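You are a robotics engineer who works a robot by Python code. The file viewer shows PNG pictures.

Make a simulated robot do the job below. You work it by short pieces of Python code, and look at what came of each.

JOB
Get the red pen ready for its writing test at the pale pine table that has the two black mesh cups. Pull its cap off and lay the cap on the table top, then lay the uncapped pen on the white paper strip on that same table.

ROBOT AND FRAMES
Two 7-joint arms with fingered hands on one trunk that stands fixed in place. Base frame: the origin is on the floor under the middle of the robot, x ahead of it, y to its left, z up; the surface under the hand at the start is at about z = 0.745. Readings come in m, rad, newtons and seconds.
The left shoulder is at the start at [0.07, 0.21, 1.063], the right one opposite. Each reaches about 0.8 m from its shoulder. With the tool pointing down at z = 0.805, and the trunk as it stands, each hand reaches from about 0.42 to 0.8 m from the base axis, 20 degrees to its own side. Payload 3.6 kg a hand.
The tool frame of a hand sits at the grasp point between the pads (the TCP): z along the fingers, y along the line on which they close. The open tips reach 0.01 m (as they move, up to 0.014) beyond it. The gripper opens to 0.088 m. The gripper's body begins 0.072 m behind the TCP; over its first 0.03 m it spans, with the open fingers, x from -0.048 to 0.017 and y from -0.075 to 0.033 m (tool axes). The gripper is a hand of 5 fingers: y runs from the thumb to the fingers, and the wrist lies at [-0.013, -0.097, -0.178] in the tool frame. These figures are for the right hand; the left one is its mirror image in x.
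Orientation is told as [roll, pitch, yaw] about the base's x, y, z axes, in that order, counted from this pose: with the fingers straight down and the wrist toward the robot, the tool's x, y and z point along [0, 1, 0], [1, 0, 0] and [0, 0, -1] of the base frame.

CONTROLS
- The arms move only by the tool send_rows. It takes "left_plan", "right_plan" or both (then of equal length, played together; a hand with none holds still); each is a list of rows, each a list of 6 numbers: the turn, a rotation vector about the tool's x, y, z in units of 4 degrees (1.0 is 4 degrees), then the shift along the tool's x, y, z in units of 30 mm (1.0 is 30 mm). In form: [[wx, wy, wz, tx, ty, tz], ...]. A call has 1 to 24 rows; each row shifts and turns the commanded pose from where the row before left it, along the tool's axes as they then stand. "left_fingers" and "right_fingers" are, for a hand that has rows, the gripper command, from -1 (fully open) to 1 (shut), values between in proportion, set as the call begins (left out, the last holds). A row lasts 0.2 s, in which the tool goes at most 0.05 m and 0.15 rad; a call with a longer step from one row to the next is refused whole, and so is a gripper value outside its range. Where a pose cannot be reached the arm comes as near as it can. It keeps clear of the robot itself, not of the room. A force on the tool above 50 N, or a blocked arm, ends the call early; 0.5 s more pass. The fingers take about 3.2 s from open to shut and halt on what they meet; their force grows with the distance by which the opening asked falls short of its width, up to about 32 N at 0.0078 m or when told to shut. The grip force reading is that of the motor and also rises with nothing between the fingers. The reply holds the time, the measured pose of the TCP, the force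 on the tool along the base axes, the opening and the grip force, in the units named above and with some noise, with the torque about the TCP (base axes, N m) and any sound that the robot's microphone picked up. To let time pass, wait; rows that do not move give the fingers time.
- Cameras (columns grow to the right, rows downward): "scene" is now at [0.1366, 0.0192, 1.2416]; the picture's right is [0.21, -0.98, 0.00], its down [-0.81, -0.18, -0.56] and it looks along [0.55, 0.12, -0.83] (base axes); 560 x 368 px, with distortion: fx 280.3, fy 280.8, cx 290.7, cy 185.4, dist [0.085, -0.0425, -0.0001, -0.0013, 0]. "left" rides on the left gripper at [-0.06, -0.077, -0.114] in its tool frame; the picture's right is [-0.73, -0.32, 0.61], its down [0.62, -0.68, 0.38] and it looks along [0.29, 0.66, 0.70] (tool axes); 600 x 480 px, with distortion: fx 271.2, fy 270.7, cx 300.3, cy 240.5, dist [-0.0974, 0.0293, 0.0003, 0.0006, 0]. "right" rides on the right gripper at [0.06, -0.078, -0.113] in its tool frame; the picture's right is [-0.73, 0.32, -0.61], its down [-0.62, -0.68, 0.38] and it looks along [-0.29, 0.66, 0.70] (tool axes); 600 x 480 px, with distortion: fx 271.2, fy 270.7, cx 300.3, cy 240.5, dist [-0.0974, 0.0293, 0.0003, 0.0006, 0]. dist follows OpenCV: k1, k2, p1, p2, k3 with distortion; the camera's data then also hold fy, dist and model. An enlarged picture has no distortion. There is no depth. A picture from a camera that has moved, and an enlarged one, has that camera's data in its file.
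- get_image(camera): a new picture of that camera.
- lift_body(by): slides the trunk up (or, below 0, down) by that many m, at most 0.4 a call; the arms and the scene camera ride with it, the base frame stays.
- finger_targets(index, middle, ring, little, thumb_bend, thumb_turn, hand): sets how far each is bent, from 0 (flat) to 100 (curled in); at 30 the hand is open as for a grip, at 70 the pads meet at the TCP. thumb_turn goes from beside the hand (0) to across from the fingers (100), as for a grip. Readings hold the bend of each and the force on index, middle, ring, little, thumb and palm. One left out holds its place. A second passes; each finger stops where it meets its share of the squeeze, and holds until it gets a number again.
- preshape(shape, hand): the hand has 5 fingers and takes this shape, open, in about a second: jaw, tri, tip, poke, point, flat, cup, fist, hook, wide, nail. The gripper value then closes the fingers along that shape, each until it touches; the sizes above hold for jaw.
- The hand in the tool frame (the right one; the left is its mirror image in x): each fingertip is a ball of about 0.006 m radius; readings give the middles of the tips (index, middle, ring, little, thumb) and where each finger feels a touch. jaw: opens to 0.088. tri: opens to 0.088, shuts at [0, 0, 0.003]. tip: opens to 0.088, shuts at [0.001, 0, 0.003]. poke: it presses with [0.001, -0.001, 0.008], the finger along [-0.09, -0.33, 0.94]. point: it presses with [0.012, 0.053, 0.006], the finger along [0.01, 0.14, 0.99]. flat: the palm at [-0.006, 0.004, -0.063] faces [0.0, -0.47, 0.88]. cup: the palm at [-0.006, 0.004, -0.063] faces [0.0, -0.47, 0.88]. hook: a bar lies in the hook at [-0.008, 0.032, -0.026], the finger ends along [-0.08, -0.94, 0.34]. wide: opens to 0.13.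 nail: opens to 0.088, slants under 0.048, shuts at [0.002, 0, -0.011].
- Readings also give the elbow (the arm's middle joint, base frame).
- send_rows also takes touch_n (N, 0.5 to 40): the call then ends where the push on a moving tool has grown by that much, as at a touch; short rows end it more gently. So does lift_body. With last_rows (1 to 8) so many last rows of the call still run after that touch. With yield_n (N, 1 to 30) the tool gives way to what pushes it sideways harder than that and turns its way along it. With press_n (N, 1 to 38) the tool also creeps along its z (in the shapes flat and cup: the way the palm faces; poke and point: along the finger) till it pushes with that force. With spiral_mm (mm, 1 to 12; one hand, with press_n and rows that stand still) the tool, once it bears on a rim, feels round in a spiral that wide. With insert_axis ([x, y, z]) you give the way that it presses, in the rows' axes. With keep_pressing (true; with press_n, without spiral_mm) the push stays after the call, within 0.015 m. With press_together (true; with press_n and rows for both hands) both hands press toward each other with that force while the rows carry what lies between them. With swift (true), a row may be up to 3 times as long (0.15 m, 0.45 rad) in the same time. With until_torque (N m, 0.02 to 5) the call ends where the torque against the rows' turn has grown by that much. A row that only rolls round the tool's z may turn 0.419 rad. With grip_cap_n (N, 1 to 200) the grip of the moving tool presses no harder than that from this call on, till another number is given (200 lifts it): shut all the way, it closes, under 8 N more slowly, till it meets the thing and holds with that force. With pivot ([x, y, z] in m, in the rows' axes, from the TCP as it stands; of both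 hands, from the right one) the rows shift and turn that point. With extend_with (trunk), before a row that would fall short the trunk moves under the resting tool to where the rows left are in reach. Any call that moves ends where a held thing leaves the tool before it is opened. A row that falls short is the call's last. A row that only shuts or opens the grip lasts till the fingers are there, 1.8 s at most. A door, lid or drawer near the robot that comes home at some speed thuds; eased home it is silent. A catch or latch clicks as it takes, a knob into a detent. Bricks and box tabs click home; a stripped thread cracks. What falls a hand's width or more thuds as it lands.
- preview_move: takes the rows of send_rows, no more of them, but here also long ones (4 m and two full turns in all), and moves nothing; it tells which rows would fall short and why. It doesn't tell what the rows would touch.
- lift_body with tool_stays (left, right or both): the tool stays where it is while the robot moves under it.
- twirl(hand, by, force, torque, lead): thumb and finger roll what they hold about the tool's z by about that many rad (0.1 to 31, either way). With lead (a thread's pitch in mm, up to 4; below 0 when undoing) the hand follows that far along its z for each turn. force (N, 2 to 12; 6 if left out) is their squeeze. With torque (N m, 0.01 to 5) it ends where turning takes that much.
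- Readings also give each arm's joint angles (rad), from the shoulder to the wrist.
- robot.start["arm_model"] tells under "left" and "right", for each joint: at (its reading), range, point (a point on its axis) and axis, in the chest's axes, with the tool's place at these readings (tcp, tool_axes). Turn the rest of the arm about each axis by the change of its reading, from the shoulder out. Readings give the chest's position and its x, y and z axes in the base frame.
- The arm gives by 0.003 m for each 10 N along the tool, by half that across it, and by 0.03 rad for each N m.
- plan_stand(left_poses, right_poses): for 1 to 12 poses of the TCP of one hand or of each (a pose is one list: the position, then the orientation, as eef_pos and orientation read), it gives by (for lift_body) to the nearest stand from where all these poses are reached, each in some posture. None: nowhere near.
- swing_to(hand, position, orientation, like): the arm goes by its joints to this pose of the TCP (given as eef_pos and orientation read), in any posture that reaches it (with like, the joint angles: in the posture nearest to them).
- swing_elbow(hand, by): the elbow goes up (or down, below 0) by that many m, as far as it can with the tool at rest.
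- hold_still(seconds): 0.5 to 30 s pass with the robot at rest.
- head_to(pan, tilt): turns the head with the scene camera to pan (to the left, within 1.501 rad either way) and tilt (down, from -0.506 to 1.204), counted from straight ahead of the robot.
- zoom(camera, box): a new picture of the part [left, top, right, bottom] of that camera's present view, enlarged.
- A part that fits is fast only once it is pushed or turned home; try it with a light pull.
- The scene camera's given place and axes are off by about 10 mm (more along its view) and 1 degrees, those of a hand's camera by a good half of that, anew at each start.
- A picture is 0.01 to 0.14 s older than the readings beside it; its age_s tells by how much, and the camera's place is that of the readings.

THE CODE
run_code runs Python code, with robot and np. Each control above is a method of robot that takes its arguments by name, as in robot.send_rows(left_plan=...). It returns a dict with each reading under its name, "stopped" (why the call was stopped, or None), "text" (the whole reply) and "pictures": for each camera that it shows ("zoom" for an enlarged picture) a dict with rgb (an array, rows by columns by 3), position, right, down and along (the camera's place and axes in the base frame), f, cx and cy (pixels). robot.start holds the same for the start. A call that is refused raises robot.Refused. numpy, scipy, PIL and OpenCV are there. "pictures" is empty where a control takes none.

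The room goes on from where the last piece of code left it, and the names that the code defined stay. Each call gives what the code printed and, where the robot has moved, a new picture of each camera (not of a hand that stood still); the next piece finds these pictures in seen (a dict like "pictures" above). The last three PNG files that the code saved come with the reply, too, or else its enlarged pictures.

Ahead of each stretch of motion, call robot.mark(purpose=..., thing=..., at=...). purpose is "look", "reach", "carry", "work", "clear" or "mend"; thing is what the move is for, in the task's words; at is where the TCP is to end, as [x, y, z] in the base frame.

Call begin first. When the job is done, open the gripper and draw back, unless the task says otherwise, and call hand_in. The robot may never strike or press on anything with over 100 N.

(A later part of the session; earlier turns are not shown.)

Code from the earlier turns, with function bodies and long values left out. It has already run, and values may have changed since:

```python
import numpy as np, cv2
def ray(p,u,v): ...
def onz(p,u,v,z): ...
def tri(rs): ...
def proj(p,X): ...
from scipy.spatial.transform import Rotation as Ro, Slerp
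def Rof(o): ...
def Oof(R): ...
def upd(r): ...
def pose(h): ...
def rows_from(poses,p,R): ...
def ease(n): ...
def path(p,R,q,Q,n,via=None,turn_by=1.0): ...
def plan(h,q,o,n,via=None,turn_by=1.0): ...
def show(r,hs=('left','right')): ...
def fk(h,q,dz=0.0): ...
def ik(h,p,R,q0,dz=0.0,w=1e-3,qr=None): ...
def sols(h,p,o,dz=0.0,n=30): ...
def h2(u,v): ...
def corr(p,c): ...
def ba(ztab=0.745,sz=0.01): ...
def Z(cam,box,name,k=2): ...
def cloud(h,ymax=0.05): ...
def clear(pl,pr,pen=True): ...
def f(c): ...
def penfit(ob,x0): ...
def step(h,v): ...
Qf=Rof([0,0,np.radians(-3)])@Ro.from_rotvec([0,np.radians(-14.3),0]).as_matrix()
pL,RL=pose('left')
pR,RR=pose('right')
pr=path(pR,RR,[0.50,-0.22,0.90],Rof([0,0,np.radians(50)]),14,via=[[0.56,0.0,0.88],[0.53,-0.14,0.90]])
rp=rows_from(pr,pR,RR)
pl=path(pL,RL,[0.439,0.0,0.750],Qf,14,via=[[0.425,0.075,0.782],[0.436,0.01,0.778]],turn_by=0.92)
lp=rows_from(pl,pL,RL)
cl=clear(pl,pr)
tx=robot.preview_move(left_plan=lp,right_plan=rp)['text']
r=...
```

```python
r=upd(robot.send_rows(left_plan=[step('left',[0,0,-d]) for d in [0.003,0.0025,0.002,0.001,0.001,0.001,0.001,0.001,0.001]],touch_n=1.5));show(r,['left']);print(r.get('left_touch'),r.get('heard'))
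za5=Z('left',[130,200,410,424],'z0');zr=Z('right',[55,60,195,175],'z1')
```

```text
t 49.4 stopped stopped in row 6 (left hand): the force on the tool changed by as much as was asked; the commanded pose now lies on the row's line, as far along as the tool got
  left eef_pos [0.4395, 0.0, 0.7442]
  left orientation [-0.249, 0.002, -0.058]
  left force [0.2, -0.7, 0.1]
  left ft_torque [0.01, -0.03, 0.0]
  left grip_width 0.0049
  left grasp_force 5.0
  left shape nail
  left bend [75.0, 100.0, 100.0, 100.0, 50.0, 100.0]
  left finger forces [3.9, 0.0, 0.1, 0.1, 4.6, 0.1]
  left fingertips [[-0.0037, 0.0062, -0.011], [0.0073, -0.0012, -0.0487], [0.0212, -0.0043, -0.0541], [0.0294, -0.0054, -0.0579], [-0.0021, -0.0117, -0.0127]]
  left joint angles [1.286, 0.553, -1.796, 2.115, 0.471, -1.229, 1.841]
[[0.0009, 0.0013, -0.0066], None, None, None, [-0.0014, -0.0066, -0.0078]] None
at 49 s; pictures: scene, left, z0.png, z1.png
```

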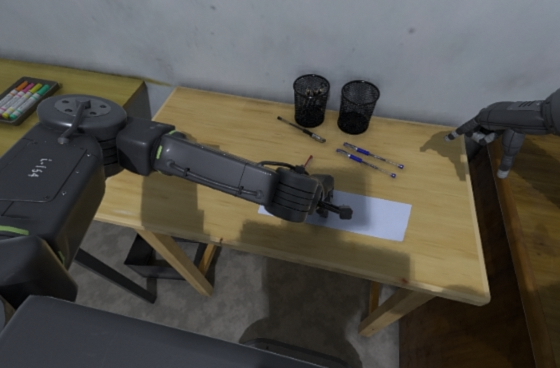

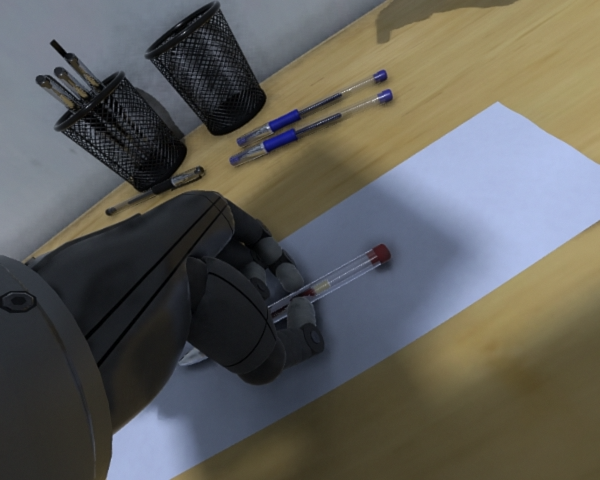

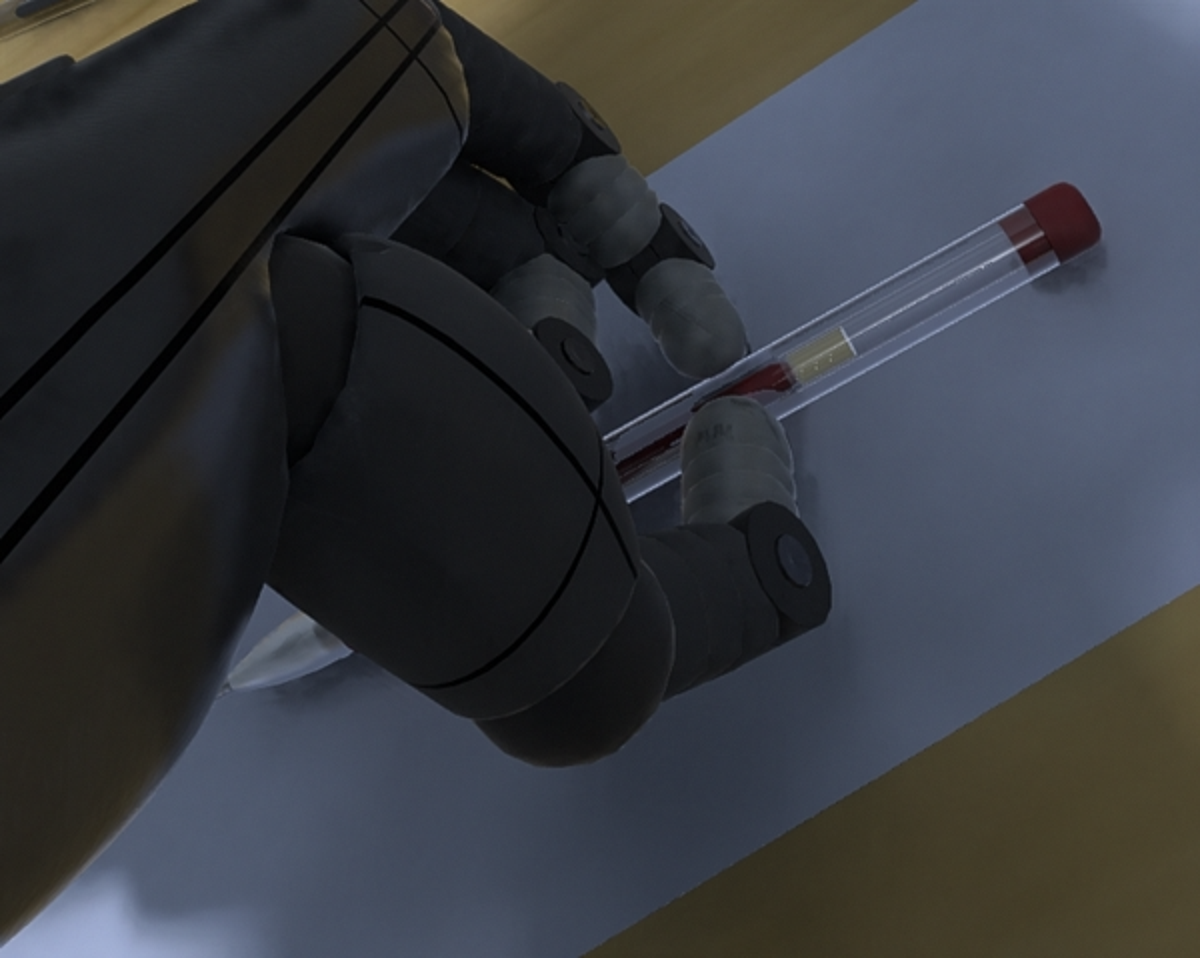

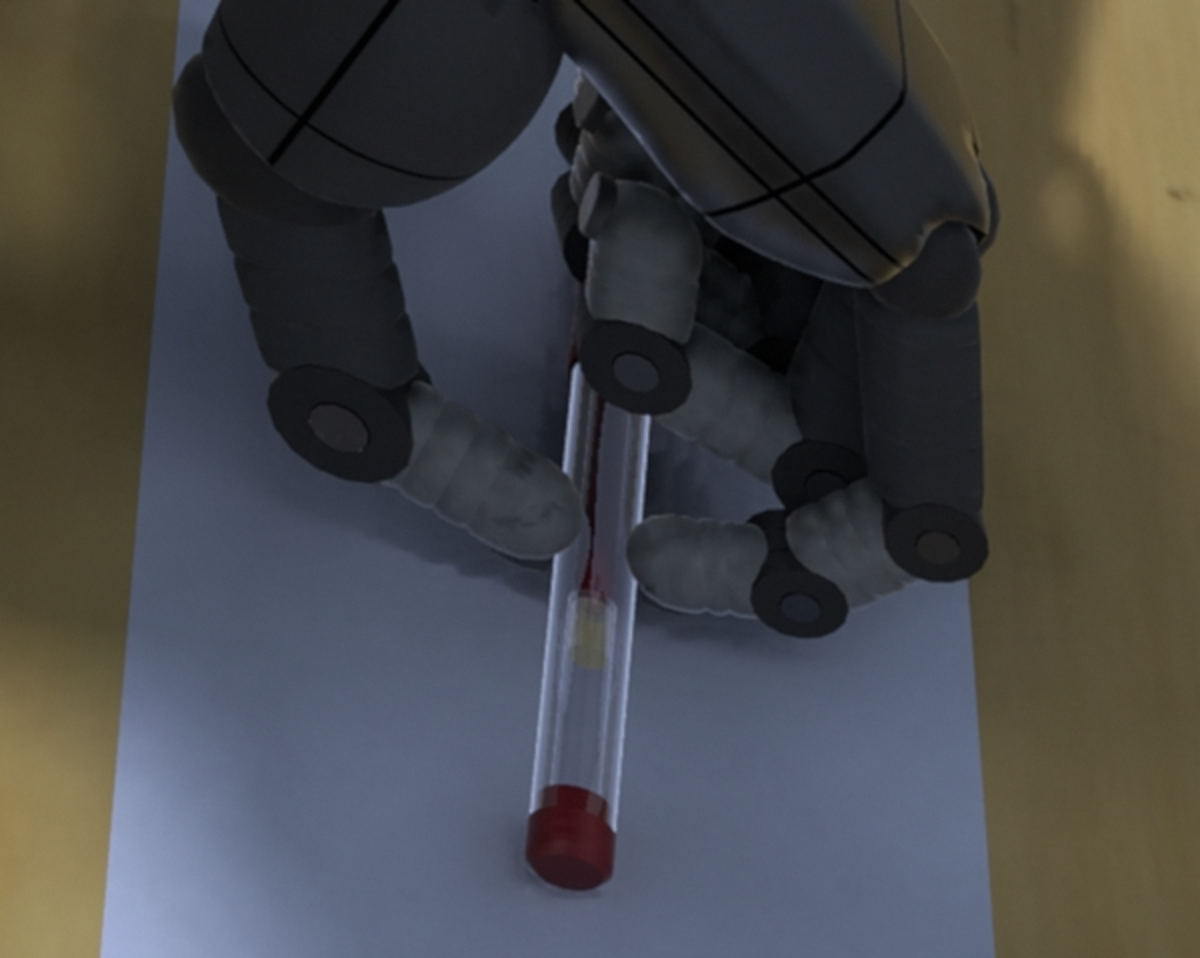

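```python
robot.mark(purpose='clear',thing='uncapped red pen',at=[0.4395,0.0,0.7442])
r=upd(robot.send_rows(left_plan=[[0]*6]*4,left_fingers=1-2*0.026/0.088));show(r,['left']);print(r.get('left_touch'),r.get('heard'))
zr=Z('right',[55,60,195,175],'z1')
pL,RL=pose('left')
pl=path(pL,RL,[0.46,0.23,0.90],Rof([0,0,np.radians(-45)]),15,via=[[0.4395,0.0,0.85],[0.44,0.08,0.89]])
sl=Slerp([0,1],Ro.from_matrix([RL,Rof([0,0,np.radians(-45)])]))
pl=[(p_,sl(np.clip((s_-0.12)/0.88,0,1)).as_matrix()) for (p_,_),s_ in zip(pl,ease(15))]
lp=rows_from(pl,pL,RL);print([p_ for p_,_ in pl[:4]]);print(robot.preview_move(left_plan=lp)['text'])
```

```text
t 51.2 stopped None
  left eef_pos [0.4394, -0.0001, 0.7444]
  left orientation [-0.249, 0.002, -0.058]
  left force [-0.4, -0.6, 0.3]
  left ft_torque [0.01, 0.01, 0.02]
  left grip_width 0.026
  left grasp_force 0.0
  left shape nail
  left bend [70.0, 93.0, 96.0, 96.0, 50.0, 100.0]
  left finger forces [0.1, 0.1, 0.0, 0.0, 0.0, 0.0]
  left fingertips [[-0.0005, 0.019, -0.0109], [0.0064, -0.003, -0.0399], [0.0211, -0.0063, -0.0471], [0.0304, -0.0073, -0.0529], [-0.0021, -0.0197, -0.0121]]
  left joint angles [1.286, 0.553, -1.796, 2.117, 0.471, -1.229, 1.841]
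None None
[array([0.4394, 0.0003, 0.7567]), array([0.4395, 0.0019, 0.7716]), array([0.4395, 0.0054, 0.7881]), array([0.4397, 0.0116, 0.8052])]
every row is in reach
left fingertips at the last pose, as now bent (base frame): [[0.471, 0.216, 0.91], [0.461, 0.237, 0.939], [0.469, 0.249, 0.946], [0.474, 0.257, 0.951], [0.443, 0.243, 0.911]]
at 51 s; pictures: scene, left, z1.png
```

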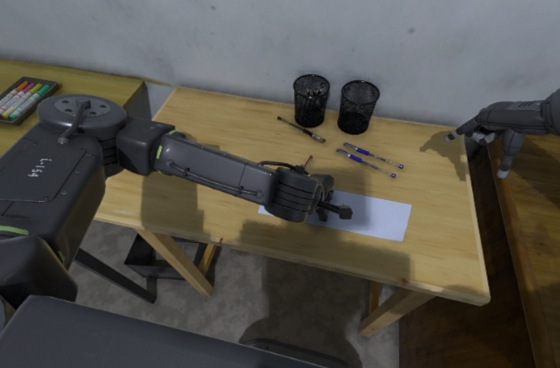

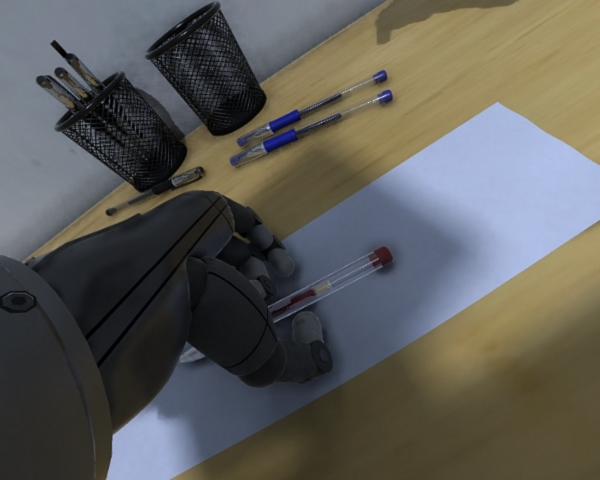

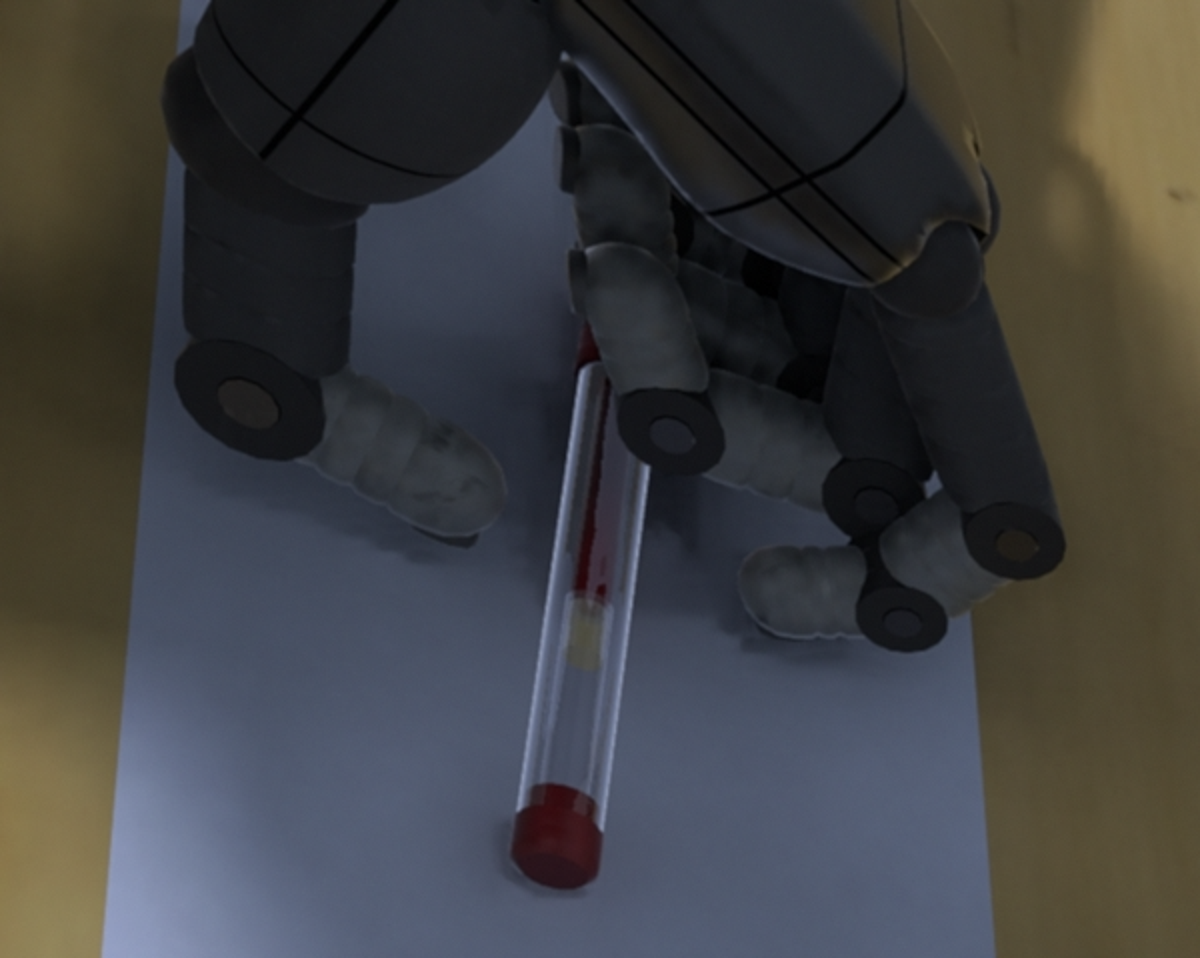

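```python
robot.mark(purpose='clear',thing='uncapped red pen',at=[0.46,0.23,0.90])
r=upd(robot.send_rows(left_plan=lp,left_fingers=-1));show(r,['left']);print(r.get('heard'))
zf=Z('scene',[220,60,440,260],'z0');zr=Z('right',[40,10,280,202],'z1')
```

```text
t 55.5 stopped None
  left eef_pos [0.4575, 0.2288, 0.8988]
  left orientation [0.001, -0.002, -0.78]
  left force [-0.2, -0.1, 0.0]
  left ft_torque [0.01, -0.01, 0.02]
  left grip_width 0.086
  left grasp_force 0.0
  left shape nail
  left bend [31.0, 93.0, 95.0, 96.0, 30.0, 97.0]
  left finger forces [0.0, 0.0, 0.0, 0.1, 0.0, 0.1]
  left fingertips [[-0.0004, 0.0479, 0.0018], [0.0064, -0.003, -0.0399], [0.0211, -0.0063, -0.0471], [0.0304, -0.0073, -0.0529], [0.0002, -0.0497, 0.0009]]
  left joint angles [1.737, 1.314, -1.702, 2.133, 1.593, -0.925, 0.045]
None
at 55 s; pictures: scene, left, z0.png, z1.png
```

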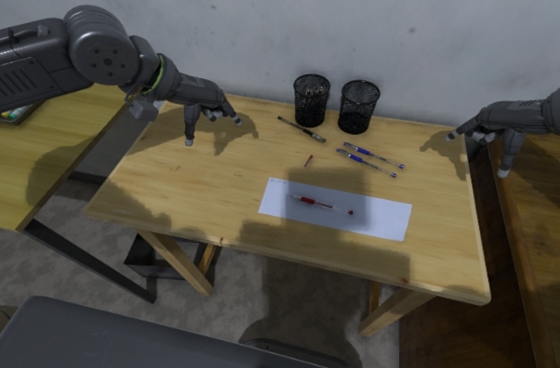

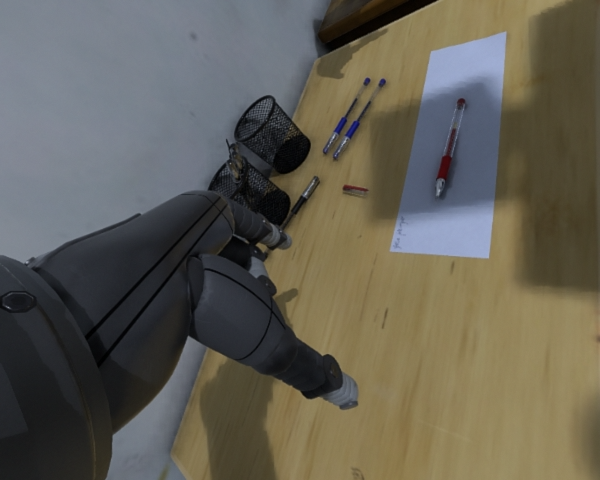

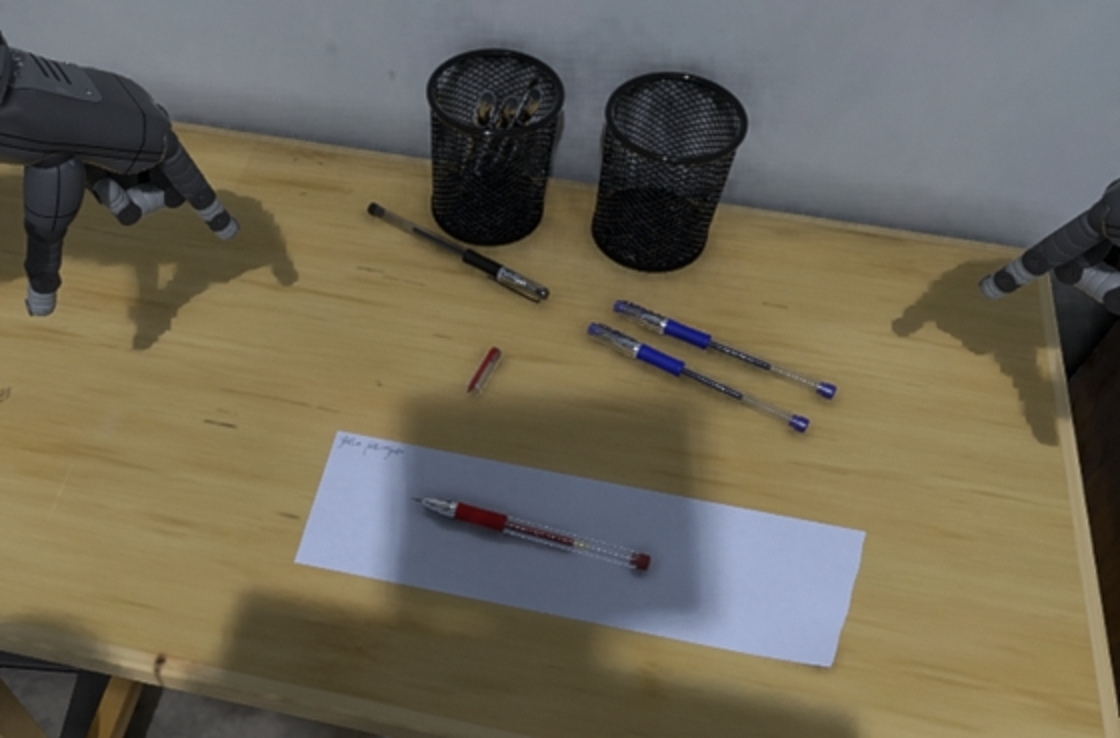

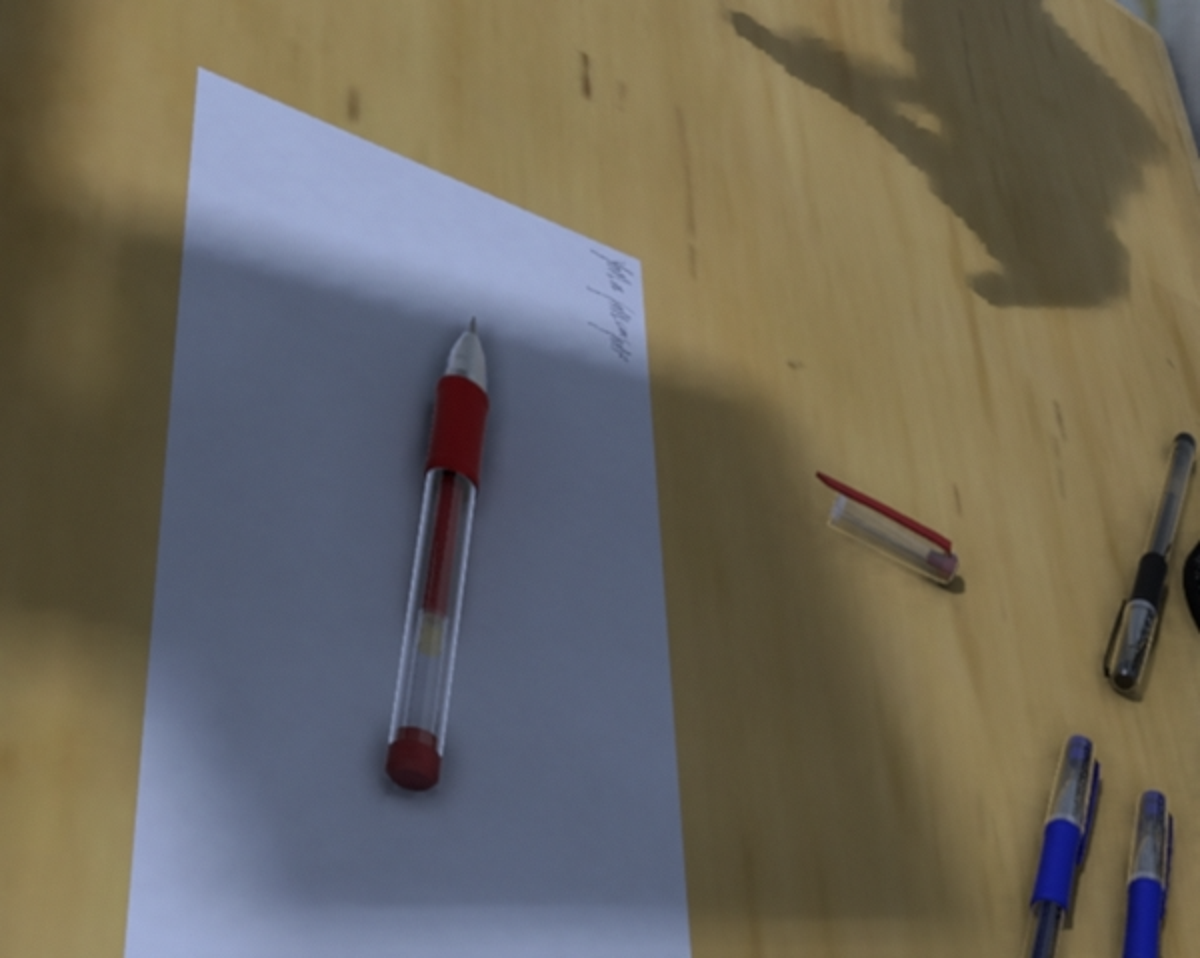

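Request:
hand_in()

```text
Handed in.
```

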